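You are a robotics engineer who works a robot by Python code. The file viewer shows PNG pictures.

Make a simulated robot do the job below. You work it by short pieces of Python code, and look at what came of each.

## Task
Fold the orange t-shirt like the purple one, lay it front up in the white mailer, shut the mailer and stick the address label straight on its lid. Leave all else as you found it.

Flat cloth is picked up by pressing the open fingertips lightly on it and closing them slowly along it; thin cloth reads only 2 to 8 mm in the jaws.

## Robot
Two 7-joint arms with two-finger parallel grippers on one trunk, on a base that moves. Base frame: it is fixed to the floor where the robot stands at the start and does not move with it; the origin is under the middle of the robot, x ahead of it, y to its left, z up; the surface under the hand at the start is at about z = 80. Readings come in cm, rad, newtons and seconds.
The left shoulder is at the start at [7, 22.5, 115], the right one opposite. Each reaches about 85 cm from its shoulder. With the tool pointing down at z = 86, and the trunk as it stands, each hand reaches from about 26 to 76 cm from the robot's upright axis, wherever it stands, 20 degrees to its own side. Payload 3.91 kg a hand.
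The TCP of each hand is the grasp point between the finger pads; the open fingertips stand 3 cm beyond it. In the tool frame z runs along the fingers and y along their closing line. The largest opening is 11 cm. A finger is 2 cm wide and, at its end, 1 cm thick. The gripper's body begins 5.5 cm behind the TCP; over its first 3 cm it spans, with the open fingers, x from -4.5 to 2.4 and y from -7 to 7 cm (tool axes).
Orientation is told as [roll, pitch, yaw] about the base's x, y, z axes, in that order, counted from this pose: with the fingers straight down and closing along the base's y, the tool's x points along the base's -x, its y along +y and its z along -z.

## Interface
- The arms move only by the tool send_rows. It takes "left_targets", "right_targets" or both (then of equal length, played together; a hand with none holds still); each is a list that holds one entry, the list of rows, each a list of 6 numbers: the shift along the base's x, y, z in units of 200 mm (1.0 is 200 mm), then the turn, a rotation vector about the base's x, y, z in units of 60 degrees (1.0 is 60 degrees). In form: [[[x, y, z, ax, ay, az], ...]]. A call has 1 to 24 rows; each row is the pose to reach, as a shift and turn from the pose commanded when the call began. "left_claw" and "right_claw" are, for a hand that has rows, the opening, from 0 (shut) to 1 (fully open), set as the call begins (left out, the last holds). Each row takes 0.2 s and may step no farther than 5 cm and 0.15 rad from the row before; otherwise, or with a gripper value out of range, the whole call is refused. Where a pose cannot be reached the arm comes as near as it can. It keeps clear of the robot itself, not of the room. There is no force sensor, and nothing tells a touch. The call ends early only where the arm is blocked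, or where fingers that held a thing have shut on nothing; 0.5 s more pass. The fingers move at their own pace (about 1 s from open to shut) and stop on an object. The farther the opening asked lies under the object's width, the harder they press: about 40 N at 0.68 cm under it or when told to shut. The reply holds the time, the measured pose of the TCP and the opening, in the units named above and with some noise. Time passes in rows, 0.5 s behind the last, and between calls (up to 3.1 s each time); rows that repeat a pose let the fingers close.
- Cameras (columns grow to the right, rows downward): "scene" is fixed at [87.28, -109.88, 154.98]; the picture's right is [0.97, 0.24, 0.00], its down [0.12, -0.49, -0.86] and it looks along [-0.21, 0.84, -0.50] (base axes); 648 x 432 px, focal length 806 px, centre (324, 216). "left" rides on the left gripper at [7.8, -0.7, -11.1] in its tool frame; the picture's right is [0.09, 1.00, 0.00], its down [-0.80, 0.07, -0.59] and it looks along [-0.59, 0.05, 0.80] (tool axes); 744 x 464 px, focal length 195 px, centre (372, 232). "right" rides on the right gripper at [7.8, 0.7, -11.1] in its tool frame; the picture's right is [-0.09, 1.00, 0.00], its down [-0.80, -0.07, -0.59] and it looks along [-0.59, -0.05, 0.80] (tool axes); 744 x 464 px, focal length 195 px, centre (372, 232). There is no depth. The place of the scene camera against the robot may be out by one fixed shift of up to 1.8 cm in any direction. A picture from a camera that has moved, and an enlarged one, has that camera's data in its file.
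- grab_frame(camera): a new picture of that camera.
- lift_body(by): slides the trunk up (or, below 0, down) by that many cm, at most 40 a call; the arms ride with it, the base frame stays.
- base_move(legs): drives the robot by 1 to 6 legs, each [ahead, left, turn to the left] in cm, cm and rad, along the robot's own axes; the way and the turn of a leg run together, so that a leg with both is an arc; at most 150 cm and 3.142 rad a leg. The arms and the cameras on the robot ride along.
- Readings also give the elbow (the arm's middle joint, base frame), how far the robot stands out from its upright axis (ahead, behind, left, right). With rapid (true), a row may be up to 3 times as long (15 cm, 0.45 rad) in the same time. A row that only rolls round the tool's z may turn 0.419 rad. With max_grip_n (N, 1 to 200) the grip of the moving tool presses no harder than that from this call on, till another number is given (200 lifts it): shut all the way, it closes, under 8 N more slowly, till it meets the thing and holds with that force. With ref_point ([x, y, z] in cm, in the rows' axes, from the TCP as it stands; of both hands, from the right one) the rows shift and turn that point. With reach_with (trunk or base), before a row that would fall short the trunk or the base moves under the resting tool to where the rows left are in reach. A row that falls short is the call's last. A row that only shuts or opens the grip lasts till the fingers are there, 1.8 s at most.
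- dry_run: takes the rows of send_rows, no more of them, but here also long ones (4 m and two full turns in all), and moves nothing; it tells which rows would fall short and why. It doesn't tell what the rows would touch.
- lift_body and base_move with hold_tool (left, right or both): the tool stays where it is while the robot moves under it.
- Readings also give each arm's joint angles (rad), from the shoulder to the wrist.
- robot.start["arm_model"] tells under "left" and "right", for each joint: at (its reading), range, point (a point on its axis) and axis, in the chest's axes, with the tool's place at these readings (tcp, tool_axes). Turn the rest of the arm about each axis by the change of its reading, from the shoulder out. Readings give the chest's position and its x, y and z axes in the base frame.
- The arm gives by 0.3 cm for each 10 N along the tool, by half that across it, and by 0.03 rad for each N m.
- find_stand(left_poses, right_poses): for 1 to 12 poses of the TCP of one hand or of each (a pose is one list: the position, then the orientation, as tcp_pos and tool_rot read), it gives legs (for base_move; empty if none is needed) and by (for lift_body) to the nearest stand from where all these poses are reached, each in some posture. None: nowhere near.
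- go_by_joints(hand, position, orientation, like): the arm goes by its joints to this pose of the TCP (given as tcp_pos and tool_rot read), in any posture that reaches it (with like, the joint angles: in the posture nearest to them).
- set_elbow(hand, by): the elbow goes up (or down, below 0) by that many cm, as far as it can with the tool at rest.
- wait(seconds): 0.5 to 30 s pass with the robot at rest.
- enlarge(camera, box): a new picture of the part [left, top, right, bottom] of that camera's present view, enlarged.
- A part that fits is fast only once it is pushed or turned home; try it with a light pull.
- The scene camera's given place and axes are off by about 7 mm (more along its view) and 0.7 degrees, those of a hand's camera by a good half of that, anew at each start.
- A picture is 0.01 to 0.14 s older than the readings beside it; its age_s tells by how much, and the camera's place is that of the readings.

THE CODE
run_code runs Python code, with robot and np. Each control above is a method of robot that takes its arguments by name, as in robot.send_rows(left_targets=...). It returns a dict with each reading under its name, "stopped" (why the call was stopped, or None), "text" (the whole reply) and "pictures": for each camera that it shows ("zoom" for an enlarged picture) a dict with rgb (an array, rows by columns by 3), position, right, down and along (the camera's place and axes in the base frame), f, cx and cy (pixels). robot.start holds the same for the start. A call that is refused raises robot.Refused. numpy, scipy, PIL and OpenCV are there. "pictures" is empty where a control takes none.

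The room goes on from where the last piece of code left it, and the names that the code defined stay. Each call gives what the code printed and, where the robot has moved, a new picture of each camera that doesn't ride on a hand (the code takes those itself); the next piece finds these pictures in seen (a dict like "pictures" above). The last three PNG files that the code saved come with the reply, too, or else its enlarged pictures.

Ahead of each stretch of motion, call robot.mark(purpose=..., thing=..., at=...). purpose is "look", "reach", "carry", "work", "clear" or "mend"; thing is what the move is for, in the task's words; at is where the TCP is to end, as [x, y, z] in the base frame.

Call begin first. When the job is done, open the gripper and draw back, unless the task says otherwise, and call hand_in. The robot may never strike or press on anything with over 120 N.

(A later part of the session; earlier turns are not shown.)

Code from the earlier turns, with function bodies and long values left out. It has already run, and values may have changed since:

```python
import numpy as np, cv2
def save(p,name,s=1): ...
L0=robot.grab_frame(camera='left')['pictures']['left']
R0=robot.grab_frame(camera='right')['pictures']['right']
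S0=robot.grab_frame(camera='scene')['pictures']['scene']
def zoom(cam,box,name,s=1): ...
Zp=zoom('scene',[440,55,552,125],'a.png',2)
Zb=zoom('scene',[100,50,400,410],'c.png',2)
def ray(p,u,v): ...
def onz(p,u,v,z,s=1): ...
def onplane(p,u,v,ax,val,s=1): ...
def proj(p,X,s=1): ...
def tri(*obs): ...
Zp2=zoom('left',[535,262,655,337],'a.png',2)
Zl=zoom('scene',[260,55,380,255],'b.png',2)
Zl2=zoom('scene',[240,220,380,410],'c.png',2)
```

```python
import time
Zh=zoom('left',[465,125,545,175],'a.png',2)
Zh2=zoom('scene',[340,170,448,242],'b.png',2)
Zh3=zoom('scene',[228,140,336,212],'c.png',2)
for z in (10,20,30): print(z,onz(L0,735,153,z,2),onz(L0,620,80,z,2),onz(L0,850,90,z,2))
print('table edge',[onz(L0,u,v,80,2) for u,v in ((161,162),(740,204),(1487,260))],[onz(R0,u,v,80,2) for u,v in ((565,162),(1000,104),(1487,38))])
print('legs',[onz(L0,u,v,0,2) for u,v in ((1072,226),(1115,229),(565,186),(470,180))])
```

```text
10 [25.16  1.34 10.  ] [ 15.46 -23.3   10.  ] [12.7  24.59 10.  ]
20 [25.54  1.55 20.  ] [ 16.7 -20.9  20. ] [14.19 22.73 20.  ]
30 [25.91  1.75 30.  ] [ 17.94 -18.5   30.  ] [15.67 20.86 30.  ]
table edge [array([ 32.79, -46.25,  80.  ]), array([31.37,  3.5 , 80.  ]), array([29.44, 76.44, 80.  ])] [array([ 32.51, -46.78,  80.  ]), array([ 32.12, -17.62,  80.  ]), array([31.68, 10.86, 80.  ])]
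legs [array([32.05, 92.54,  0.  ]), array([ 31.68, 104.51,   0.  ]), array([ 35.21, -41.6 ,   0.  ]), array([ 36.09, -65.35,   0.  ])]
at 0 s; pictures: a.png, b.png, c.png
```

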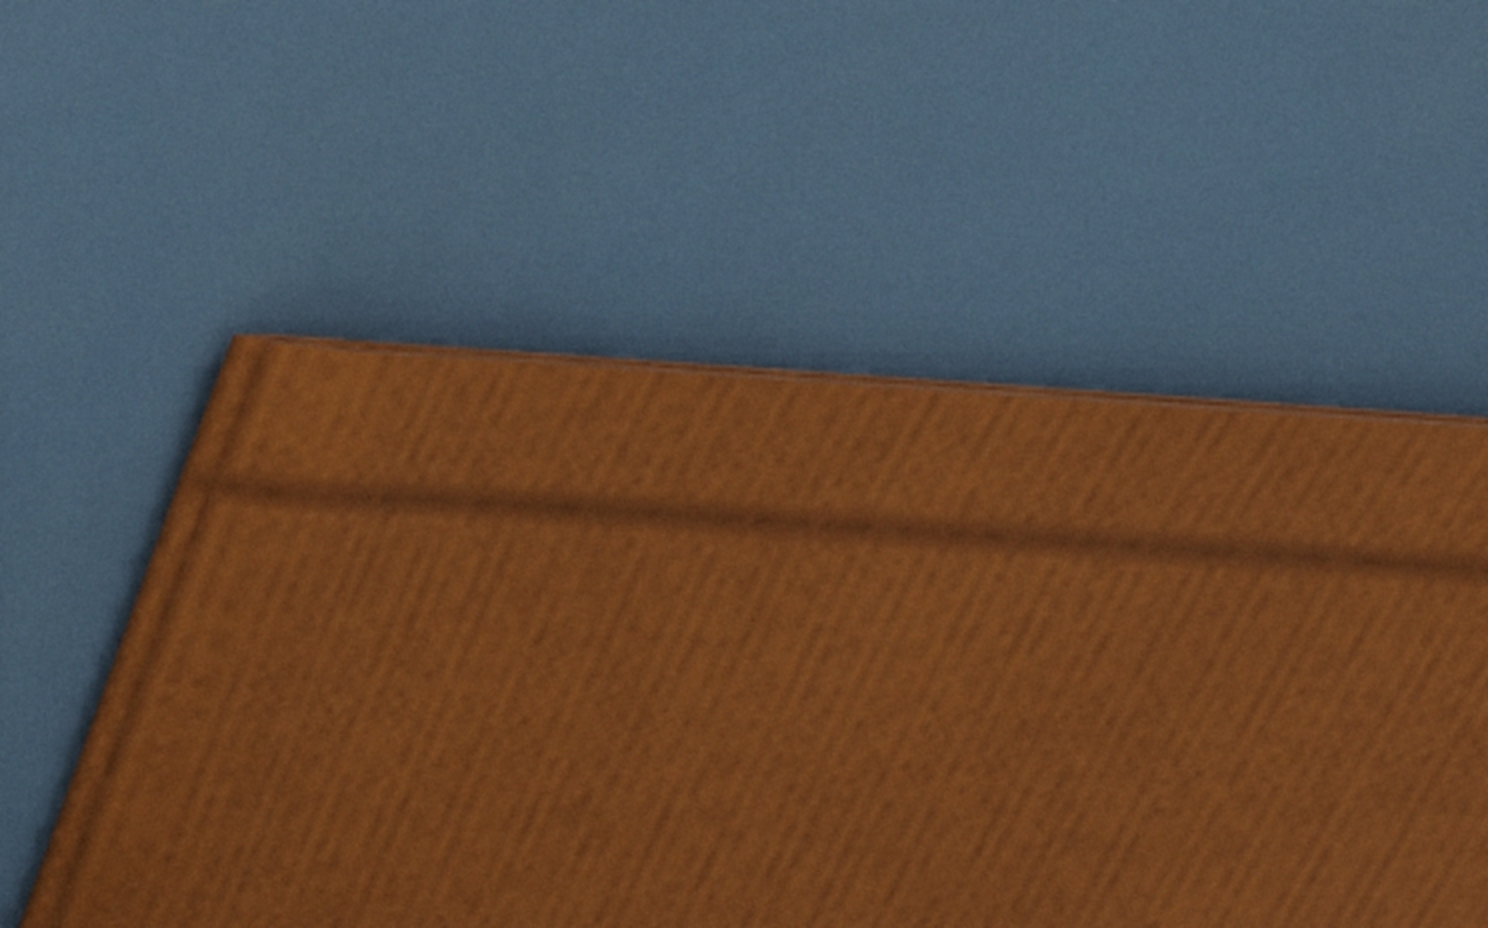

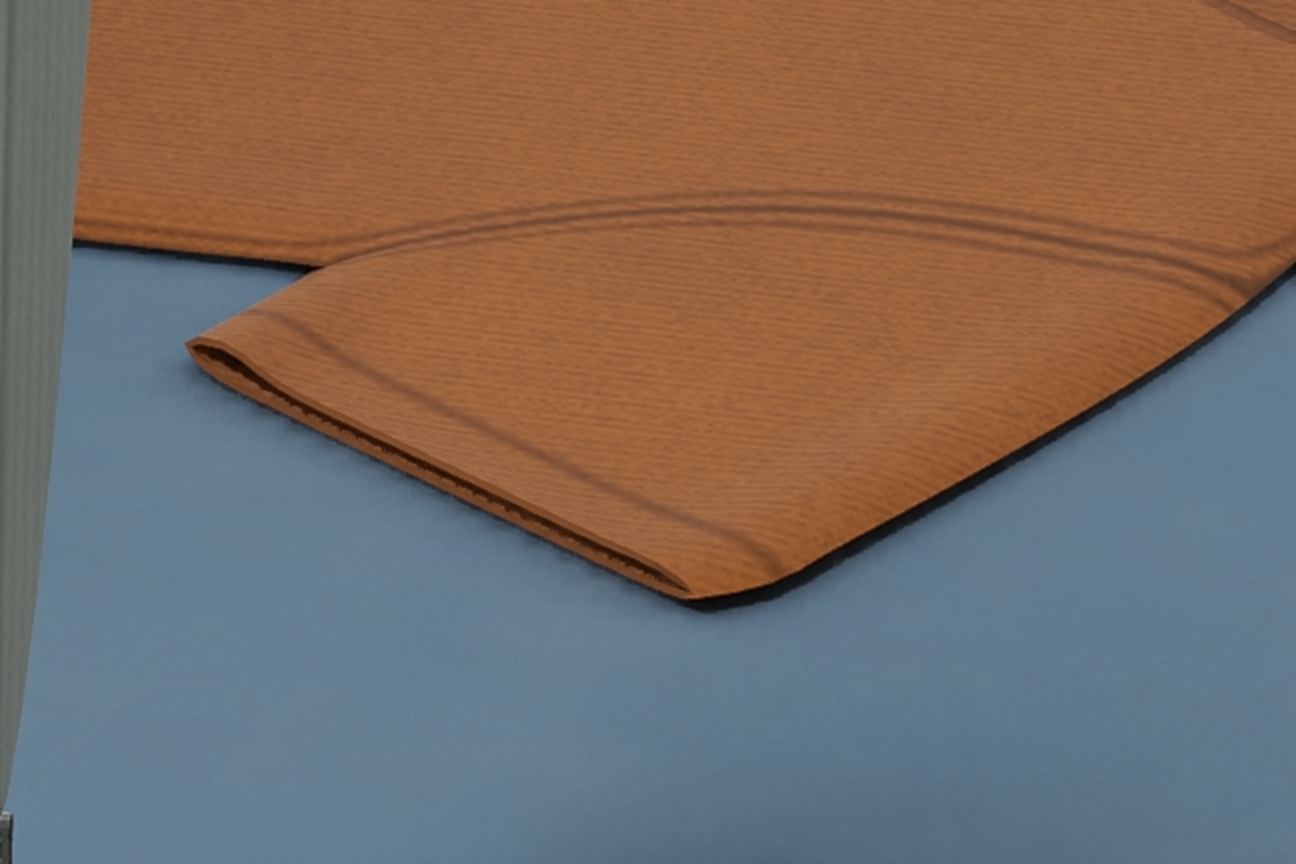

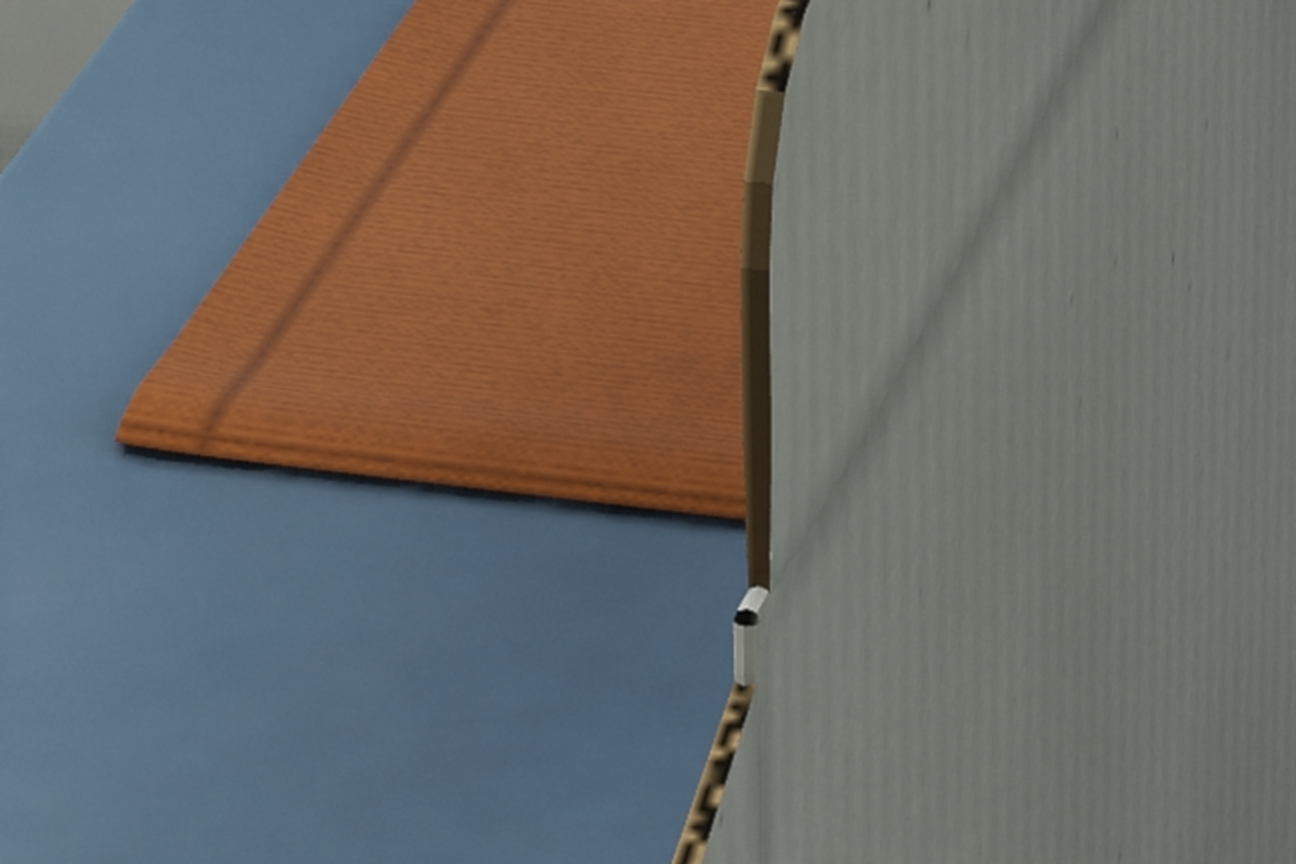

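```python
from scipy.spatial.transform import Rotation as Rot, Slerp
from scipy.optimize import least_squares
RD=np.diag([-1.,1,-1]); D=np.pi/180
def Rrpy(r): return Rot.from_euler('xyz',r).as_matrix()@RD
def rpy(R): return Rot.from_matrix(R@RD).as_euler('xyz')
def Rv(ax,deg): 
    ax=np.array(ax,float); return Rot.from_rotvec(ax/np.linalg.norm(ax)*deg*D).as_matrix()
X_,Y_,Z_=np.eye(3)
AM=robot.start['arm_model']
def fk(h,q):
    m=AM[h];R=np.eye(3);t=np.zeros(3);pts=[]
    for i in range(7):
        p=np.array(m['point'][i]);a=np.array(m['axis'][i]);a=a/np.linalg.norm(a)
        pts.append(R@p+t)
        Ri=Rot.from_rotvec(a*(q[i]-m['at'][i])).as_matrix()
        t=t+R@(p-Ri@p);R=R@Ri
    return R@np.array(m['tcp'])+t,R@np.array(m['tool_axes']).T,np.array(pts)
def ik(h,P,R,stand,q0=None,w=0.02):
    # stand: x,y,heading(deg),chest z
    C=Rv(Z_,stand[2]);c=np.array([stand[0],stand[1],stand[3]])+C@np.array([.35,0,0])
    Pc=C.T@(np.array(P,float)-c);Rc=C.T@R
    m=AM[h];lo,hi=np.array(m['range']).T
    q0=np.clip(np.array(m['at'] if q0 is None else q0),lo+.031,hi-.031)
    def f(q):
        p,r,_=fk(h,q);return np.r_[p-Pc,20*Rot.from_matrix(r@Rc.T).as_rotvec(),w*(q-q0)]
    s=least_squares(f,q0,bounds=(lo+.03,hi-.03),max_nfev=60)
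    e=f(s.x);pts=fk(h,s.x)[2]@C.T+c
    return s.x,round(float(np.linalg.norm(e[:6])),2),pts
for h in AM: print(h,fk(h,AM[h]['at'])[0],np.linalg.norm(np.diff(np.array(AM[h]['point']),axis=0),axis=1))
def seq(h,poses,stand,q=None,pr=True):
    worst=0
    for P,R in poses:
        q,e,pts=ik(h,P,R,stand,q);worst=max(worst,e)
        if pr: print(h,np.round(P,1),e,q,'elb',pts[3].round(0))
    return worst,q
def poses(x): return [((x,33,83),RD),((x,43,93),RD),((x,53,103),RD),((x,43,93),Rv(X_,20)@RD),((x,33,83),Rv(X_,35)@RD),((x,42,90),RD),((x,51,83),RD),((x,32,103),RD),((x,42,93),Rv(X_,-20)@RD),((x,51,83),Rv(X_,-35)@RD)]
for st in [(6,40,-30,115),(6,40,-40,115),(8,36,-30,115),(8,30,-20,115),(8,46,-45,115)]:
    print(st,seq('left',poses(78),st,pr=False)[0],seq('right',poses(38),st,pr=False)[0])
st=(6,40,-35,115);seq('left',poses(78),st);seq('right',poses(38),st)
```

```text
left [36.62  4.71 -3.47] [ 7.    9.   21.1  28.57  7.5   5.5 ]
right [ 41.53 -34.96 -11.63] [ 7.    9.   21.09 28.58  7.49  5.5 ]
(6, 40, -30, 115) 15.49 33.93
(6, 40, -40, 115) 16.78 36.84
(8, 36, -30, 115) 16.23 36.3
(8, 30, -20, 115) 17.56 37.58
(8, 46, -45, 115) 15.01 33.64
left [78 33 83] 8.22 [ 1.91  0.51 -2.54  1.24 -0.82  0.37 -2.97] elb [ 54.  51. 122.]
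left [78 43 93] 11.66 [ 2.22  0.75 -2.54  1.54 -1.1   0.23 -2.97] elb [ 52.  60. 128.]
left [ 78  53 103] 15.97 [ 2.53  0.95 -2.54  1.72 -1.4   0.1  -2.97] elb [ 48.  67. 129.]
left [78 43 93] 11.99 [ 2.15  0.58 -2.54  1.5  -1.28  0.18 -2.97] elb [ 52.  54. 128.]
left [78 33 83] 11.64 [ 1.82  0.27 -2.54  1.16 -1.23  0.26 -2.97] elb [ 52.  44. 121.]
left [78 42 90] 11.12 [ 2.15  0.72 -2.54  1.5  -1.04  0.23 -2.97] elb [ 52.  58. 126.]
left [78 51 83] 13.56 [ 2.01  0.84 -2.54  1.52 -1.06  0.02 -2.97] elb [ 53.  61. 122.]
left [ 78  32 103] 9.68 [ 2.33  0.54 -2.54  1.38 -1.01  0.55 -2.97] elb [ 49.  55. 132.]
left [78 42 93] 11.61 [ 2.25  0.9  -2.54  1.52 -0.85  0.35 -2.97] elb [ 51.  64. 126.]
left [78 51 83] 2.81 [ 1.12  0.84 -2.54  0.06  1.44  1.25 -2.11] elb [ 52.  62. 104.]
right [38 33 83] 17.12 [-1.12  2.54  1.    2.37 -0.59  0.01  2.64] elb [  9.  -9. 125.]
right [38 43 93] 20.48 [-1.12  2.54  1.31  2.44 -0.65  0.14  2.9 ] elb [  9.  -8. 126.]
right [ 38  53 103] 25.86 [-1.12  2.54  1.53  2.44 -0.59  0.23  2.97] elb [  9.  -8. 126.]
right [38 43 93] 16.98 [-1.12  2.54  1.22  2.41 -0.47  0.18  2.92] elb [  9.  -8. 126.]
right [38 33 83] 12.85 [-1.12  2.54  0.84  2.29 -0.26  0.2   2.65] elb [  9.  -9. 125.]
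right [38 42 90] 20.54 [-1.12  2.54  1.22  2.44 -0.62  0.09  2.84] elb [  9.  -8. 126.]
right [38 51 83] 28.96 [-1.12  2.54  1.07  2.48 -0.44  0.02  2.78] elb [  9.  -9. 125.]
right [ 38  32 103] 12.63 [-1.05  2.54  1.54  2.3  -0.96  0.4   2.9 ] elb [  8.  -8. 128.]
right [38 42 93] 24.0 [-1.12  2.54  1.38  2.46 -0.82  0.09  2.85] elb [  9.  -8. 126.]
right [38 51 83] 35.4 [-1.12  2.54  1.15  2.48 -0.64 -0.04  2.69] elb [  9.  -9. 126.]
at 0 s; pictures: none, as the robot has not moved
```

```python
rng=np.random.default_rng(0)
def rotm(a,t):
    K=np.array([[0,-a[2],a[1]],[a[2],0,-a[0]],[-a[1],a[0],0]]);return np.eye(3)+np.sin(t)*K+(1-np.cos(t))*K@K
MD={h:dict(p=np.array(AM[h]['point']),a=np.array(AM[h]['axis'])/np.linalg.norm(AM[h]['axis'],axis=1)[:,None],at=np.array(AM[h]['at']),tcp=np.array(AM[h]['tcp']),T=np.array(AM[h]['tool_axes']).T,lo=np.array(AM[h]['range'])[:,0],hi=np.array(AM[h]['range'])[:,1]) for h in AM}
def fkj(h,q):
    m=MD[h];R=np.eye(3);t=np.zeros(3);pts=np.zeros((7,3));ax=np.zeros((7,3))
    for i in range(7):
        p=m['p'][i];pts[i]=R@p+t;ax[i]=R@m['a'][i]
        Ri=rotm(m['a'][i],q[i]-m['at'][i]);t=t+R@(p-Ri@p);R=R@Ri
    P=R@m['tcp']+t
    return P,R@m['T'],pts,np.vstack([np.cross(ax,P-pts).T,20*ax.T])
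def ik(h,P,R,stand,q0=None,center=0.0,it=60,mg=0.03):
    C=Rv(Z_,stand[2]);c=np.array([stand[0],stand[1],stand[3]])+C@np.array([.35,0,0])
    Pc=C.T@(np.array(P,float)-c);Rc=C.T@R;m=MD[h];lo=m['lo']+mg;hi=m['hi']-mg
    q=np.clip(np.array(m['at'] if q0 is None else q0,float),lo,hi)
    for k in range(it):
        p,r,pts,J=fkj(h,q);e=np.r_[Pc-p,20*Rot.from_matrix(Rc@r.T).as_rotvec()]
        n=np.linalg.norm(e)
        if n<0.02 and (center==0 or k>25):break
        if n>6:e=e*6/n
        free=np.ones(7,bool)
        u=(q-(lo+hi)/2)/((hi-lo)/2);g=-center*u**5*(k<22)
        for _ in range(4):
            Jf=J*free;Ji=Jf.T@np.linalg.inv(Jf@Jf.T+2.0*np.eye(6));gg=g*free;dq=Ji@e+gg-Ji@(Jf@gg)
            bad=((q+dq<lo)|(q+dq>hi))&free
            if not bad.any():break
            q=np.where(bad,np.clip(q+dq,lo,hi),q);free&=~bad
        q=np.clip(q+dq*free,lo,hi)
    p,r,pts,J=fkj(h,q);e=np.r_[Pc-p,20*Rot.from_matrix(Rc@r.T).as_rotvec()]
    return q,round(float(np.linalg.norm(e)),2),pts@C.T+c
def allik(h,P,R,stand,n=30):
    out=[]
    for i in range(n):
        q,e,pts=ik(h,P,R,stand,rng.uniform(MD[h]['lo'],MD[h]['hi']),center=0.1)
        if e<0.2 and all(np.abs(q-o[0]).max()>0.6 for o in out): out.append((q,pts[3]))
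    return out
t=time.time()
for h,P in (('left',(60,15,84)),('left',(70,0,84)),('left',(40,0,84)),('right',(60,-15,84)),('right',(33,15,84)),('right',(35,-10,84))):
    print(h,P)
    for q,el in allik(h,P,RD,(0,0,0,115)): print('   ',q,el.round(0))
print(time.time()-t)
```

```text
left (60, 15, 84)
    [ 0.65 -0.02 -0.28  1.28  0.42 -1.95 -0.16] [27. 21. 92.]
    [ 1.72  0.28 -2.07  1.08 -1.23  0.34  2.39] [ 36.  29. 118.]
    [ 0.63 -0.13  0.01  1.3  -0.31 -1.95  0.37] [26. 19. 92.]
left (70, 0, 84)
left (40, 0, 84)
    [ 2.08  0.02 -2.28  1.86 -0.79  0.32 -2.94] [ 34.  22. 129.]
right (60, -15, 84)
    [ 0.63 -0.05 -0.18  1.31  0.18 -1.94  0.01] [ 26. -20.  92.]
    [ 1.58  0.33 -1.79  1.   -1.4   0.13  2.26] [ 36. -30. 115.]
right (33, 15, 84)
    [ 1.78 -0.29 -1.9   1.55 -1.19  0.21 -2.86] [ 35. -12. 120.]
right (35, -10, 84)
    [ 2.24  0.25 -2.47  2.22 -0.66  0.17 -2.97] [ 31. -29. 132.]
14.991888761520386
at 0 s; pictures: none, as the robot has not moved
```

```python
def brot(a,t):
    K=np.array([[0,-a[2],a[1]],[a[2],0,-a[0]],[-a[1],a[0],0]]);return np.eye(3)+np.sin(t)[:,None,None]*K+(1-np.cos(t))[:,None,None]*(K@K)
def bfk(h,q):
    m=MD[h];N=len(q);R=np.tile(np.eye(3),(N,1,1));t=np.zeros((N,3));pts=np.zeros((N,7,3));ax=np.zeros((N,7,3))
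    for i in range(7):
        p=m['p'][i];pts[:,i]=R@p+t;ax[:,i]=R@m['a'][i]
        Ri=brot(m['a'][i],q[:,i]-m['at'][i]);t=t+np.einsum('nij,nj->ni',R,p-Ri@p);R=R@Ri
    P=R@m['tcp']+t
    J=np.concatenate([np.cross(ax,P[:,None]-pts),20*ax],2).transpose(0,2,1)
    return P,R@m['T'],pts,J
def tochest(P,R,stand):
    C=Rv(Z_,stand[2]);c=np.array([stand[0],stand[1],stand[3]])+C@np.array([.35,0,0])
    return C.T@(np.array(P,float)-c),C.T@R,C,c
def bik(h,Pc,Rc,q,it=60,center=0.08,mg=0.02):
    m=MD[h];lo=m['lo']+mg;hi=m['hi']-mg;q=np.clip(q,lo,hi)
    for k in range(it+1):
        p,r,pts,J=bfk(h,q);e=np.c_[Pc-p,20*Rot.from_matrix(Rc@r.transpose(0,2,1)).as_rotvec()]
        n=np.linalg.norm(e,axis=1)
        if k==it:break
        e=e*np.minimum(1,6/np.maximum(n,1e-9))[:,None]
        g=center*(np.exp(-(q-lo)/.25)-np.exp(-(hi-q)/.25))*(k<it-8)
        free=np.ones_like(q)
        for _ in range(2):
            Jf=J*free[:,None,:];A=Jf@Jf.transpose(0,2,1)+2*np.eye(6);gg=g*free
            dq=gg+np.einsum('nij,ni->nj',Jf,np.linalg.solve(A,(e-np.einsum('nij,nj->ni',Jf,gg))[...,None])[...,0])
            free=free*~(((q<=lo+1e-6)&(dq<0))|((q>=hi-1e-6)&(dq>0)))
        q=np.clip(q+dq,lo,hi)
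    return q,n,pts
def margin(h,q): return np.minimum(q-MD[h]['lo'],MD[h]['hi']-q).min(-1)
def allik(h,P,R,stand,n=60):
    Pc,Rc,C,c=tochest(P,R,stand)
    q,e,pts=bik(h,Pc[None],Rc[None],rng.uniform(MD[h]['lo'],MD[h]['hi'],(n,7)))
    out=[]
    for i in np.argsort(-margin(h,q)):
        if e[i]<0.2 and all(np.abs(q[i]-o[0]).max()>0.9 for o in out): out.append((q[i],C@pts[i,3]+c,round(float(margin(h,q[i])),2)))
    return out
t=time.time()
for cz in (115,125,135):
  for yaw,seed in ((0,[.5,.2,0,1.3,0,-1.5,0]),(180,[1.9,.6,-1.9,1.5,-.9,.5,0]),(90,[1.9,.6,-1.9,1.5,-.9,.5,-1.5])):
    xs=[25,35,45,55,65,70];ys=[60,45,30,15,0,-15]
    Ps=np.array([(x-.35,y,84-cz) for x in xs for y in ys],float)
    q,e,pts=bik('left',Ps,(Rv(Z_,yaw)@RD)[None],np.tile(seed,(len(Ps),1)).astype(float),it=80)
    mgs=np.where(e<.2,margin('left',q),-1).reshape(len(xs),-1)
    print('chest',cz,'yaw',yaw,' rows x',xs,'cols y',ys);print(mgs)
print(time.time()-t)
```

```text
chest 115 yaw 0  rows x [25, 35, 45, 55, 65, 70] cols y [60, 45, 30, 15, 0, -15]
[[-1.   -1.   -1.   -1.   -1.   -1.  ]
 [-1.   -1.   -1.   -1.   -1.   -1.  ]
 [ 0.06 -1.   -1.   -1.   -1.    0.02]
 [ 0.25  0.06 -1.   -1.    0.05 -1.  ]
 [-1.    0.31  0.18  0.18  0.09 -1.  ]
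 [-1.   -1.    0.37  0.3  -1.   -1.  ]]
chest 115 yaw 180  rows x [25, 35, 45, 55, 65, 70] cols y [60, 45, 30, 15, 0, -15]
[[ 0.32  0.27 -1.   -1.    0.27  0.03]
 [ 0.04  0.04  0.13  0.28  0.43  0.09]
 [ 0.15  0.15  0.23  0.34  0.4   0.04]
 [ 0.02  0.23  0.28  0.34  0.35 -1.  ]
 [-1.   -1.    0.27  0.27 -1.   -1.  ]
 [-1.   -1.   -1.   -1.   -1.   -1.  ]]
chest 115 yaw 90  rows x [25, 35, 45, 55, 65, 70] cols y [60, 45, 30, 15, 0, -15]
[[ 0.2   0.18 -1.   -1.    0.27  0.03]
 [-1.    0.04  0.13  0.28  0.43  0.09]
 [-1.    0.17  0.24  0.35  0.4   0.04]
 [-1.    0.17  0.3   0.35  0.36 -1.  ]
 [-1.   -1.    0.19  0.24 -1.   -1.  ]
 [-1.   -1.   -1.   -1.   -1.   -1.  ]]
chest 125 yaw 0  rows x [25, 35, 45, 55, 65, 70] cols y [60, 45, 30, 15, 0, -15]
[[ 0.17  0.17  0.16  0.16  0.17  0.17]
 [ 0.21  0.16  0.17  0.17  0.15  0.16]
 [ 0.31  0.19  0.16  0.16  0.19  0.02]
 [ 0.49  0.3   0.24  0.24  0.18 -1.  ]
 [-1.    0.23  0.44  0.31  0.08 -1.  ]
 [-1.   -1.   -1.   -1.   -1.   -1.  ]]
chest 125 yaw 180  rows x [25, 35, 45, 55, 65, 70] cols y [60, 45, 30, 15, 0, -15]
[[ 0.45  0.45  0.2   0.2   0.37  0.04]
 [ 0.39  0.38  0.36  0.38  0.4   0.08]
 [ 0.39  0.37  0.38  0.4   0.4   0.02]
 [-1.    0.38  0.39  0.4   0.34 -1.  ]
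 [-1.   -1.    0.15  0.1  -1.   -1.  ]
 [-1.   -1.   -1.   -1.   -1.   -1.  ]]
chest 125 yaw 90  rows x [25, 35, 45, 55, 65, 70] cols y [60, 45, 30, 15, 0, -15]
[[ 0.24  0.07  0.2   0.2   0.37  0.04]
 [-1.    0.14  0.36  0.38  0.4   0.08]
 [-1.    0.18  0.39  0.41  0.4   0.02]
 [-1.    0.19  0.43  0.41  0.34 -1.  ]
 [-1.   -1.    0.11  0.09 -1.   -1.  ]
 [-1.   -1.   -1.   -1.   -1.   -1.  ]]
chest 135 yaw 0  rows x [25, 35, 45, 55, 65, 70] cols y [60, 45, 30, 15, 0, -15]
[[ 0.45  0.16  0.18  0.45  0.46  0.28]
 [ 0.5   0.36  0.33  0.46  0.43  0.15]
 [ 0.62  0.47  0.41  0.4   0.29  0.03]
 [-1.    0.6   0.47  0.35  0.18 -1.  ]
 [-1.   -1.   -1.   -1.   -1.   -1.  ]
 [-1.   -1.   -1.   -1.   -1.   -1.  ]]
chest 135 yaw 180  rows x [25, 35, 45, 55, 65, 70] cols y [60, 45, 30, 15, 0, -15]
[[ 0.62  0.63  0.47  0.5   0.37  0.11]
 [ 0.63  0.64  0.59  0.5   0.42  0.09]
 [ 0.51  0.59  0.55  0.5   0.43  0.04]
 [-1.    0.48  0.52  0.48  0.16 -1.  ]
 [-1.   -1.   -1.   -1.   -1.   -1.  ]
 [-1.   -1.   -1.   -1.   -1.   -1.  ]]
chest 135 yaw 90  rows x [25, 35, 45, 55, 65, 70] cols y [60, 45, 30, 15, 0, -15]
[[ 0.02  0.04  0.43  0.5   0.38  0.11]
 [-1.    0.14  0.5   0.5   0.42  0.09]
 [ 0.08  0.21  0.5   0.51  0.44  0.02]
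 [-1.    0.24  0.43  0.48  0.16 -1.  ]
 [-1.   -1.   -1.   -1.   -1.   -1.  ]
 [-1.   -1.   -1.   -1.   -1.   -1.  ]]
2.1126697063446045
at 0 s; pictures: none, as the robot has not moved
```

```python
def interp(keys,step=4.0):
    out=[]
    for (P0,R0_),(P1,R1) in zip(keys[:-1],keys[1:]):
        P0=np.array(P0,float);P1=np.array(P1,float);rv=Rot.from_matrix(R1@R0_.T).as_rotvec()
        n=max(1,int(np.ceil(max(np.linalg.norm(P1-P0)/step,np.linalg.norm(rv)/.2))))
        for i in range(1,n+1): out.append((P0+(P1-P0)*i/n,Rot.from_rotvec(rv*i/n).as_matrix()@R0_,i==n))
    return out
def follow(h,keys,stand,q,pr=False):
    q=np.array(q,float)[None];worst=0;mm=9
    Pc,Rc,C,c=tochest(*keys[0],stand);q,e,pts=bik(h,Pc[None],Rc[None],q,it=70)
    if pr:print(h,np.round(keys[0][0],1),e.round(2),q[0],(C@pts[0,3]+c).round(0))
    for P,R,k in interp(keys):
        Pc,Rc,C,c=tochest(P,R,stand);q,e,pts=bik(h,Pc[None],Rc[None],q,it=14)
        worst=max(worst,e[0]);mm=min(mm,margin(h,q[0]))
        if pr and k:print(h,P.round(1),e.round(2),q[0],(C@pts[0,3]+c).round(0))
    return round(float(worst),2),round(float(mm),2),q[0]
def Y(deg): return Rv(Z_,deg)@RD
def poses(x,R): return [((x,33,95),R),((x,33,83),R),((x,53,103),R),((x,33,84),Rv(X_,35)@R),((x,42,92),R),((x,51,83),R),((x,32,103),R),((x,51,84),Rv(X_,-35)@R)]
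PL=poses(78,Y(180))+[((65,52,95),Y(230)),((58.5,50,83),Y(270)),((62,50,107),Y(270))]
PR=poses(38,Y(0))+[((48,38,95),Y(45)),((58.5,34.5,83),Y(90)),((62,34.5,107),Y(90))]
sl=[1.9,.6,-1.9,1.5,-.9,.5,0];sr=[1.9,.6,-1.9,1.5,-.9,.5,1.7]
for st in [(6,40,-30,123),(6,36,-35,123),(8,36,-30,123),(8,30,-20,123),(8,36,-40,123),(10,34,-25,123),(10,34,-25,127),(8,34,-30,119)]:
    print(st,follow('left',PL,st,sl)[:2],follow('right',PR,st,sr)[:2],follow('right',PR,st,MD['right']['at'])[:2])
st=(8,34,-30,123);follow('left',PL,st,sl,True);follow('right',PR,st,sr,True);follow('right',PR,st,MD['right']['at'],True)
```

```text
(6, 40, -30, 123) (19.46, 0.02) (14.49, 0.02) (52.04, 0.02)
(6, 36, -35, 123) (19.25, 0.02) (14.7, 0.02) (56.76, 0.02)
(8, 36, -30, 123) (10.21, 0.02) (16.27, 0.02) (54.66, 0.02)
(8, 30, -20, 123) (6.26, 0.02) (16.89, 0.02) (55.6, 0.02)
(8, 36, -40, 123) (2.11, 0.02) (17.06, 0.02) (57.98, 0.02)
(10, 34, -25, 123) (3.23, 0.02) (15.93, 0.02) (55.08, 0.02)
(10, 34, -25, 127) (14.42, 0.02) (11.73, 0.02) (57.83, 0.02)
(8, 34, -30, 119) (6.32, 0.02) (17.66, 0.02) (58.25, 0.02)
left [78 33 95] [0.] [ 1.82  0.56 -2.23  0.99 -1.23  0.46 -0.61] [ 55.  50. 128.]
left [78. 33. 83.] [0.] [ 1.54  0.49 -2.2   0.8  -1.06  0.41 -0.61] [ 55.  47. 121.]
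left [ 78.  53. 103.] [0.] [ 2.15  0.99 -2.35  1.14 -1.45  0.39 -0.99] [ 51.  63. 131.]
left [78. 33. 84.] [13.56] [ 1.17 -0.14 -2.55  0.05 -1.45  0.56 -1.02] [ 46.  32. 110.]
left [78. 42. 92.] [0.] [ 1.72  0.82 -2.06  1.08 -1.29  0.27 -0.78] [ 54.  57. 125.]
left [78. 51. 83.] [0.] [ 1.54  0.94 -2.1   1.01 -1.09  0.27 -0.91] [ 54.  61. 122.]
left [ 78.  32. 103.] [0.] [ 1.94  0.51 -2.22  0.94 -1.4   0.53 -0.68] [ 54.  49. 132.]
left [78. 51. 84.] [0.] [ 1.42  1.16 -2.03  0.99 -0.67  0.79 -0.95] [ 50.  67. 120.]
left [65. 52. 95.] [0.] [ 2.06  1.41 -2.17  1.81 -1.45  0.04  0.2 ] [ 45.  73. 125.]
left [58.5 50.  83. ] [0.] [ 1.65  1.4  -2.14  1.93 -1.1  -0.15  1.01] [ 46.  72. 122.]
left [ 62.  50. 107.] [4.66] [ 2.6   1.18 -2.55  1.91 -1.45  0.32  1.1 ] [ 46.  70. 133.]
right [38 33 95] [0.67] [ 1.63 -0.25 -1.66  1.71 -1.45  0.06  2.98] [ 32.   5. 125.]
right [38. 33. 83.] [0.] [ 1.39 -0.29 -1.9   1.56 -1.29 -0.17  2.9 ] [ 32.   6. 117.]
right [ 38.  53. 103.] [10.35] [ 1.45 -0.38 -1.37  1.64 -1.45 -0.09  2.98] [ 33.   9. 120.]
right [38. 33. 84.] [0.] [ 1.15  0.23 -1.73  1.77 -0.89 -0.08  2.44] [ 24.  -6. 111.]
right [38. 42. 92.] [2.94] [ 1.4  -0.38 -1.63  1.57 -1.45 -0.15  2.98] [ 33.   9. 118.]
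right [38. 51. 83.] [4.71] [ 0.05 -0.38 -1.23  1.35 -0.48 -1.7   1.2 ] [11. 21. 96.]
right [ 38.  32. 103.] [15.15] [ 0.15  0.23 -1.18  2.26  0.46 -1.99  0.39] [ 5.  4. 94.]
right [38. 51. 84.] [12.06] [ 0.07 -0.38 -1.27  1.34 -0.99 -1.99  1.68] [12. 21. 96.]
right [48. 38. 95.] [3.26] [ 0.37 -0.38 -1.1   1.57  0.28 -1.99 -0.42] [19. 17. 98.]
right [58.5 34.5 83. ] [8.68] [ 0.52 -0.38 -0.73  1.07 -1.24 -1.56 -0.03] [ 22.  14. 100.]
right [ 62.   34.5 107. ] [11.21] [ 0.88 -0.38 -1.14  1.38  1.07 -1.99 -1.88] [ 28.  12. 106.]
right [38 33 95] [16.99] [-1.13  2.55  1.21  2.44 -0.73  0.04  2.98] [ 16. -14. 134.]
right [38. 33. 83.] [22.29] [-1.13  2.55  0.92  2.45 -0.56 -0.06  2.98] [ 16. -14. 133.]
right [ 38.  53. 103.] [37.34] [-1.13  2.55  1.92  2.38 -1.08  0.1   2.98] [ 15. -14. 135.]
right [38. 33. 84.] [17.35] [-1.13  2.55  0.7   2.36 -0.17  0.08  2.64] [ 16. -14. 133.]
right [38. 42. 92.] [23.91] [-1.13  2.55  1.08  2.48 -0.51 -0.    2.87] [ 16. -14. 133.]
right [38. 51. 83.] [34.23] [-1.13  2.55  0.92  2.49 -0.35 -0.09  2.76] [ 16. -14. 133.]
right [ 38.  32. 103.] [15.37] [-1.13  2.55  1.57  2.39 -1.08  0.27  2.98] [ 16. -14. 134.]
right [38. 51. 84.] [56.11] [-1.13  2.55  2.02  2.49 -1.45 -0.16  2.98] [ 15. -14. 135.]
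right [48. 38. 95.] [27.09] [-1.13  2.55  1.46  2.27 -0.87  0.02  2.06] [ 16. -14. 134.]
right [58.5 34.5 83. ] [30.98] [-1.13  2.55  0.89  2.18 -0.37  0.    1.  ] [ 16. -14. 133.]
right [ 62.   34.5 107. ] [33.05] [-0.69  2.55  1.16  1.93 -0.81  0.57  1.3 ] [ 10. -11. 143.]
at 0 s; pictures: none, as the robot has not moved
```

```python
Zt=zoom('scene',[0,0,300,432],'a.png',2)
for n,(u,v) in dict(chest_bottom=(20,324),chest_front=(100,280),column_front_top=(2,420),column_front_low=(80,790)).items():
    print(n,[onplane(S0,u,v,1,y,2) for y in (-10,0)])
def mk(st):
    C=Rv(Z_,st[2]);c=np.array([st[0],st[1],0.])
    W=lambda a,l,z:c+C@np.array([a,l,z])
    lean=lambda d,yaw:C@Rv(Y_,d)@Y(yaw)   # d>0: hand leans away from the robot
    out={}
    for h,x,y0,l,y1 in (('left',77.3,180,20,270),('right',37.6,0,-20,90)):
        k=[((x,51.4,92),Y(y0)),((x,51.4,83),Y(y0)),((x,51.4,88),Y(y0)),(W(58,l,119),lean(-30,y1)),(W(73,l,119),lean(-38,y1)),(W(40,l,84),lean(-30,y1)),(W(47,l,92),lean(0,y1)),(W(58,l,83),lean(0,y1)),(W(41,l,103),lean(-5,y1)),(W(57,l,84),lean(22,y1))]
        out[h]=k
    return out
res=[]
for hd in (-15,-25,-35):
  for cy in (52,58,64,70):
    for cz in (120,126):
        st=(9,cy,hd,cz);K=mk(st)
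        a=follow('left',K['left'],st,sl);b=follow('right',K['right'],st,sr)
        print(st,a[:2],b[:2])
```

```text
chest_bottom [array([ 11.48, -10.  ,  97.82]), array([ 3.89,  0.  , 92.1 ])]
chest_front [array([ 19.43, -10.  , 102.53]), array([12.63,  0.  , 97.28])]
column_front_top [array([  7.76, -10.  ,  88.52]), array([-0.2 ,  0.  , 81.87])]
column_front_low [array([  6.86, -10.  ,  47.54]), array([-1.2 ,  0.  , 36.78])]
(9, 52, -15, 120) (0.49, 0.02) (3.56, 0.02)
(9, 52, -15, 126) (1.36, 0.02) (2.02, 0.02)
(9, 58, -15, 120) (1.5, 0.02) (2.5, 0.02)
(9, 58, -15, 126) (3.39, 0.02) (1.37, 0.02)
(9, 64, -15, 120) (6.85, 0.02) (0.95, 0.02)
(9, 64, -15, 126) (14.08, 0.02) (1.37, 0.02)
(9, 70, -15, 120) (11.04, 0.02) (0.48, 0.02)
(9, 70, -15, 126) (27.68, 0.02) (1.37, 0.02)
(9, 52, -25, 120) (0.49, 0.02) (1.8, 0.02)
(9, 52, -25, 126) (1.36, 0.02) (1.37, 0.02)
(9, 58, -25, 120) (0.49, 0.02) (0.84, 0.02)
(9, 58, -25, 126) (1.36, 0.02) (1.37, 0.02)
(9, 64, -25, 120) (0.49, 0.02) (0.48, 0.02)
(9, 64, -25, 126) (1.71, 0.02) (1.37, 0.02)
(9, 70, -25, 120) (4.51, 0.02) (0.48, 0.02)
(9, 70, -25, 126) (9.72, 0.02) (1.37, 0.02)
(9, 52, -35, 120) (0.49, 0.02) (0.48, 0.02)
(9, 52, -35, 126) (1.36, 0.02) (1.37, 0.02)
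(9, 58, -35, 120) (0.49, 0.02) (0.48, 0.02)
(9, 58, -35, 126) (1.36, 0.02) (1.37, 0.02)
(9, 64, -35, 120) (0.49, 0.02) (0.48, 0.02)
(9, 64, -35, 126) (1.36, 0.02) (1.37, 0.02)
(9, 70, -35, 120) (0.49, 0.02) (0.48, 0.02)
(9, 70, -35, 126) (1.36, 0.02) (1.37, 0.02)
at 0 s; pictures: a.png
```

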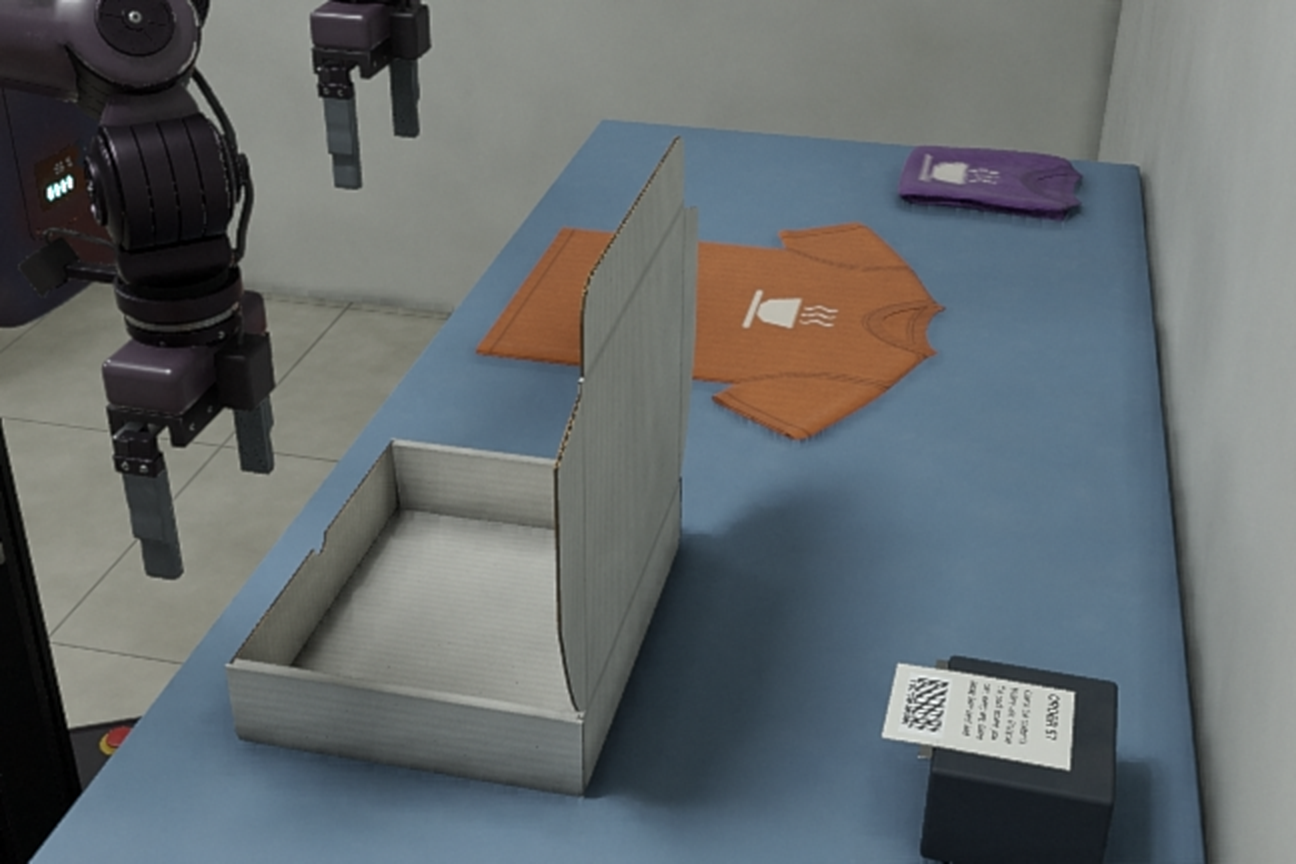

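```python
st=(9,62,-28,124);K=mk(st)
follow('left',K['left'],st,sl,True);follow('right',K['right'],st,sr,True)
for h,P,R in (('right',(37.6,51.4,83),Y(0)),('right',(37.6,51.4,83),Y(180)),('left',(77.3,51.4,83),Y(180)),('left',(77.3,51.4,83),Y(0))):
    print(h,P)
    for o in allik(h,P,R,st):print('  ',o)
```

```text
left [77.3 51.4 92. ] [0.] [ 1.66  0.19 -2.27  0.67 -1.18  0.58 -0.52] [ 54.  68. 125.]
left [77.3 51.4 83. ] [0.] [ 1.43  0.07 -2.39  0.41 -1.02  0.66 -0.49] [ 52.  66. 118.]
left [77.3 51.4 88. ] [0.] [ 1.56  0.15 -2.28  0.57 -1.13  0.57 -0.53] [ 54.  67. 122.]
left [ 69.6  52.4 119. ] [0.] [ 2.26  0.72 -1.91  1.71 -1.33  0.09  0.98] [ 51.  86. 139.]
left [ 82.8  45.4 119. ] [0.] [ 2.11  0.43 -2.04  1.12 -1.05  0.12  0.75] [ 53.  77. 138.]
left [53.7 60.9 84. ] [0.] [ 1.45  1.02 -2.14  2.2  -0.66 -0.86  0.84] [ 52.  93. 121.]
left [59.9 57.6 92. ] [0.] [ 1.68  0.76 -1.9   1.76 -1.31  0.03  1.  ] [ 55.  85. 126.]
left [69.6 52.4 83. ] [0.] [ 1.52  0.4  -2.06  1.08 -1.1   0.19  0.74] [ 55.  74. 122.]
left [ 54.6  60.4 103. ] [0.] [ 2.15  0.88 -2.05  2.17 -1.32  0.2   1.24] [ 52.  90. 134.]
left [68.7 52.9 84. ] [0.84] [ 1.44 -0.02 -2.55  0.43 -1.32  0.98  0.47] [ 51.  63. 118.]
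right [37.6 51.4 92. ] [0.] [ 1.71  0.06 -1.88  1.98 -1.24  0.01  2.98] [ 31.  25. 128.]
right [37.6 51.4 83. ] [0.] [ 1.49  0.03 -2.    1.82 -1.16 -0.18  2.85] [ 32.  26. 121.]
right [37.6 51.4 88. ] [0.] [ 1.57  0.06 -1.9   1.91 -1.25 -0.11  2.92] [ 31.  25. 124.]
right [ 50.8  17.1 119. ] [0.] [ 2.45  0.66 -2.18  1.75 -1.14  0.21  1.05] [ 11.  16. 142.]
right [ 64.1  10.1 119. ] [0.] [ 2.16  0.42 -2.14  1.14 -0.99  0.17  0.8 ] [ 21.  18. 139.]
right [34.9 25.6 84. ] [0.] [ 1.45  1.03 -2.15  2.2  -0.64 -0.86  0.83] [  8.   9. 121.]
right [41.1 22.3 92. ] [0.] [ 1.68  0.76 -1.9   1.76 -1.3   0.03  0.99] [ 16.  11. 126.]
right [50.8 17.1 83. ] [0.] [ 1.52  0.4  -2.06  1.08 -1.09  0.2   0.73] [ 25.  17. 122.]
right [ 35.8  25.1 103. ] [0.] [ 2.14  0.89 -2.05  2.17 -1.33  0.2   1.23] [ 10.  11. 134.]
right [49.9 17.6 84. ] [0.84] [ 1.44 -0.02 -2.55  0.42 -1.32  0.98  0.46] [ 32.  27. 118.]
right (37.6, 51.4, 83)
   (array([ 1.39,  0.07, -1.91,  1.8 , -1.26, -0.25,  2.81]), array([ 30.66,  25.06, 118.13]), 0.19)
   (array([-0.07,  0.03, -0.81,  1.92, -0.09, -1.85,  0.41]), array([ 4.46, 39.72, 94.02]), 0.16)
right (37.6, 51.4, 83)
   (array([ 1.56, -0.01, -2.07,  1.83, -1.08, -0.13, -0.25]), array([ 32.16,  26.81, 122.95]), 0.38)
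   (array([-0.08,  0.02, -0.8 ,  1.91, -0.14, -1.85, -2.7 ]), array([ 4.37, 40.09, 94.03]), 0.16)
   (array([ 0.29,  0.16, -1.28,  1.84,  1.03, -1.95,  2.92]), array([11.5 , 32.17, 95.59]), 0.05)
left (77.3, 51.4, 83)
   (array([ 0.85,  0.08,  0.01,  0.67, -0.68, -1.51, -2.04]), array([ 47.96,  69.56, 105.84]), 0.48)
   (array([ 0.97, -0.13,  0.11,  0.48,  0.95, -1.36,  2.73]), array([ 46.83,  63.43, 108.89]), 0.27)
   (array([ 1.43, -0.06,  2.38,  0.39,  1.03,  0.66,  1.48]), array([ 51.61,  64.36, 118.31]), 0.18)
   (array([ 1.44,  0.07, -2.4 ,  0.42, -1.01,  0.67, -0.48]), array([ 52.32,  65.59, 118.6 ]), 0.17)
left (77.3, 51.4, 83)
   (array([ 0.95,  0.13, -0.09,  0.51, -0.93, -1.39,  1.36]), array([ 49.99,  69.88, 108.46]), 0.47)
   (array([ 0.77, -0.  , -0.  ,  0.81,  0.02, -1.58,  0.47]), array([ 45.48,  68.21, 103.83]), 0.4)
   (array([ 1.04, -0.15,  0.23,  0.37,  1.04, -1.25, -0.52]), array([ 47.58,  62.7 , 110.83]), 0.26)
   (array([ 1.41, -0.05,  2.37,  0.36,  1.05,  0.66, -1.64]), array([ 51.72,  64.7 , 117.94]), 0.2)
   (array([ 1.42,  0.06, -2.37,  0.37, -1.04,  0.66,  2.62]), array([ 52.02,  65.22, 118.07]), 0.19)
at 0 s; pictures: none, as the robot has not moved
```

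```python
from scipy.interpolate import PchipInterpolator
CMD={};LAST={}
def meas(r,h): return np.array(r[h+'_tcp_pos'],float),Rrpy(r[h+'_tool_rot'])
def sync(r,hs=('left','right')):
    for h in hs: CMD[h]=meas(r,h)
def show(r):
    LAST['r']=r
    print('t',r['clock'],'stopped:',r['stopped'],'base',r['robot x, y, heading'],'chest',r['chest position'][2])
    for h in ('left','right'):
        P,R=meas(r,h);s=''
        if h in CMD: s=f"dP {P-CMD[h][0]} dR {Rot.from_matrix(R@CMD[h][1].T).as_rotvec()/D}"
        print(' ',h,P,np.array(r[h+'_tool_rot'])/D,'open',r[h+'_opening'],s,'q',np.array(r[h+'_joint angles']))
def stand():
    r=LAST['r'];b=r['robot x, y, heading'];return (b[0],b[1],b[2]/D,r['chest position'][2])
def curve(h,keys,ts,start=None):
    P0,R0_=start or CMD[h]
    Ps=[P0]+[np.array(k[0],float) for k in keys];Rs=[R0_]+[k[1] for k in keys]
    tt=np.r_[0,ts];f=PchipInterpolator(tt,np.array(Ps));sl_=Slerp(tt,Rot.from_matrix(np.array(Rs)))
    return lambda t:(f(t),sl_(min(max(t,0),tt[-1])).as_matrix())
def ease(n,a=0.25,b=0.25):
    u=(np.arange(400)+.5)/400;v=np.minimum(1,np.minimum(u/max(a,1e-6),(1-u)/max(b,1e-6)));v=np.sin(v*np.pi/2)
    c=np.r_[0,np.cumsum(v)];c/=c[-1];return np.interp(np.arange(1,n+1)/n,np.arange(401)/400,c)
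def plan(n,left=None,right=None,ts=None,a=.25,b=.25):
    out={}
    ks={h:k for h,k in (('left',left),('right',right)) if k}
    if ts is None:
        L=[]
        for h,k in ks.items():
            pp=[CMD[h]]+list(k);L.append([max(np.linalg.norm(np.array(q[0],float)-np.array(p[0],float)),28*Rot.from_matrix(q[1]@p[1].T).magnitude(),.01) for p,q in zip(pp[:-1],pp[1:])])
        ts=np.cumsum(np.max(L,axis=0))
    ts=np.array(ts,float)
    for h,k in ks.items():
        f=curve(h,k,ts);out[h]=[f(s*ts[-1]) for s in ease(n,a,b)]
    return out
def torows(pl):
    kw={}
    for h,ps in pl.items():
        P0,R0_=CMD[h];kw[h+'_targets']=[[[float(v) for v in np.r_[(np.array(P)-P0)/20,Rot.from_matrix(R@R0_.T).as_rotvec()/(60*D)]] for P,R in ps]]
    return kw
def steps(pl):
    for h,ps in pl.items():
        pp=[CMD[h]]+ps
        print(' step',h,round(max(np.linalg.norm(q[0]-p[0]) for p,q in zip(pp[:-1],pp[1:])),2),round(max(Rot.from_matrix(q[1]@p[1].T).magnitude() for p,q in zip(pp[:-1],pp[1:])),3))
def dry(pl):
    steps(pl);r=robot.dry_run(**torows(pl));print(r['text']);return r
def run(pl,lo=None,ro=None,**kw):
    k=torows(pl)
    if lo is not None:k['left_claw']=float(lo/11)
    if ro is not None:k['right_claw']=float(ro/11)
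    r=robot.send_rows(**k,**kw)
    for h,ps in pl.items():CMD[h]=(np.array(ps[-1][0],float),ps[-1][1])
    show(r)
    if r['stopped']: print(r['text'])
    return r
def drive(x,y,hd,**kw):
    b=LAST['r']['robot x, y, heading'];th=hd*D-b[2]
    d=(Rv(Z_,-b[2]/D)@np.array([x-b[0],y-b[1],0]))[:2]
    V=np.eye(2) if abs(th)<1e-4 else np.array([[np.sin(th),-(1-np.cos(th))],[1-np.cos(th),np.sin(th)]])/th
    v=np.linalg.solve(V,d);r=robot.base_move(legs=[[float(v[0]),float(v[1]),float(th)]],**kw);sync(r);show(r);return r
def pic(c,name=None,s=2):
    p=robot.grab_frame(camera=c)['pictures'][c]
    if name: save(p,name,s)
    return p
LAST['r']=robot.start
robot.mark(purpose='reach',thing='orange t-shirt',at=[77.3,51.4,83])
t=time.time()
r=drive(10,59,-28)
r=robot.lift_body(by=6);sync(r);show(r);print(time.time()-t)
L1=pic('left','l.png');R1=pic('right','r.png')
```

```text
t 3.6 stopped: None base [11.09, 59.23, -0.52] chest 114.95
  left [ 45.62  43.93 111.24] [  0.23   0.11 -29.68] open 10.99 dP [0. 0. 0.] dR [0. 0. 0.] q [ 2.82  0.28 -2.18  2.   -0.88  1.01 -3.  ]
  right [ 30.1    7.11 102.88] [  0.17   0.11 -29.79] open 10.99 dP [0. 0. 0.] dR [0. 0. 0.] q [-0.25  2.3   0.32  1.97 -1.24  0.64  2.29]
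t 4.9 stopped: None base [11.1, 59.26, -0.52] chest 120.95
  left [ 45.71  44.03 117.16] [  0.23   0.23 -29.68] open 10.99 dP [0. 0. 0.] dR [0. 0. 0.] q [ 2.82  0.28 -2.18  2.   -0.88  1.01 -3.  ]
  right [ 30.21   7.2  108.85] [  0.17   0.11 -29.79] open 10.99 dP [0. 0. 0.] dR [0. 0. 0.] q [-0.25  2.3   0.32  1.97 -1.24  0.63  2.29]
1.9629483222961426
at 5 s; pictures: scene, l.png, r.png
```

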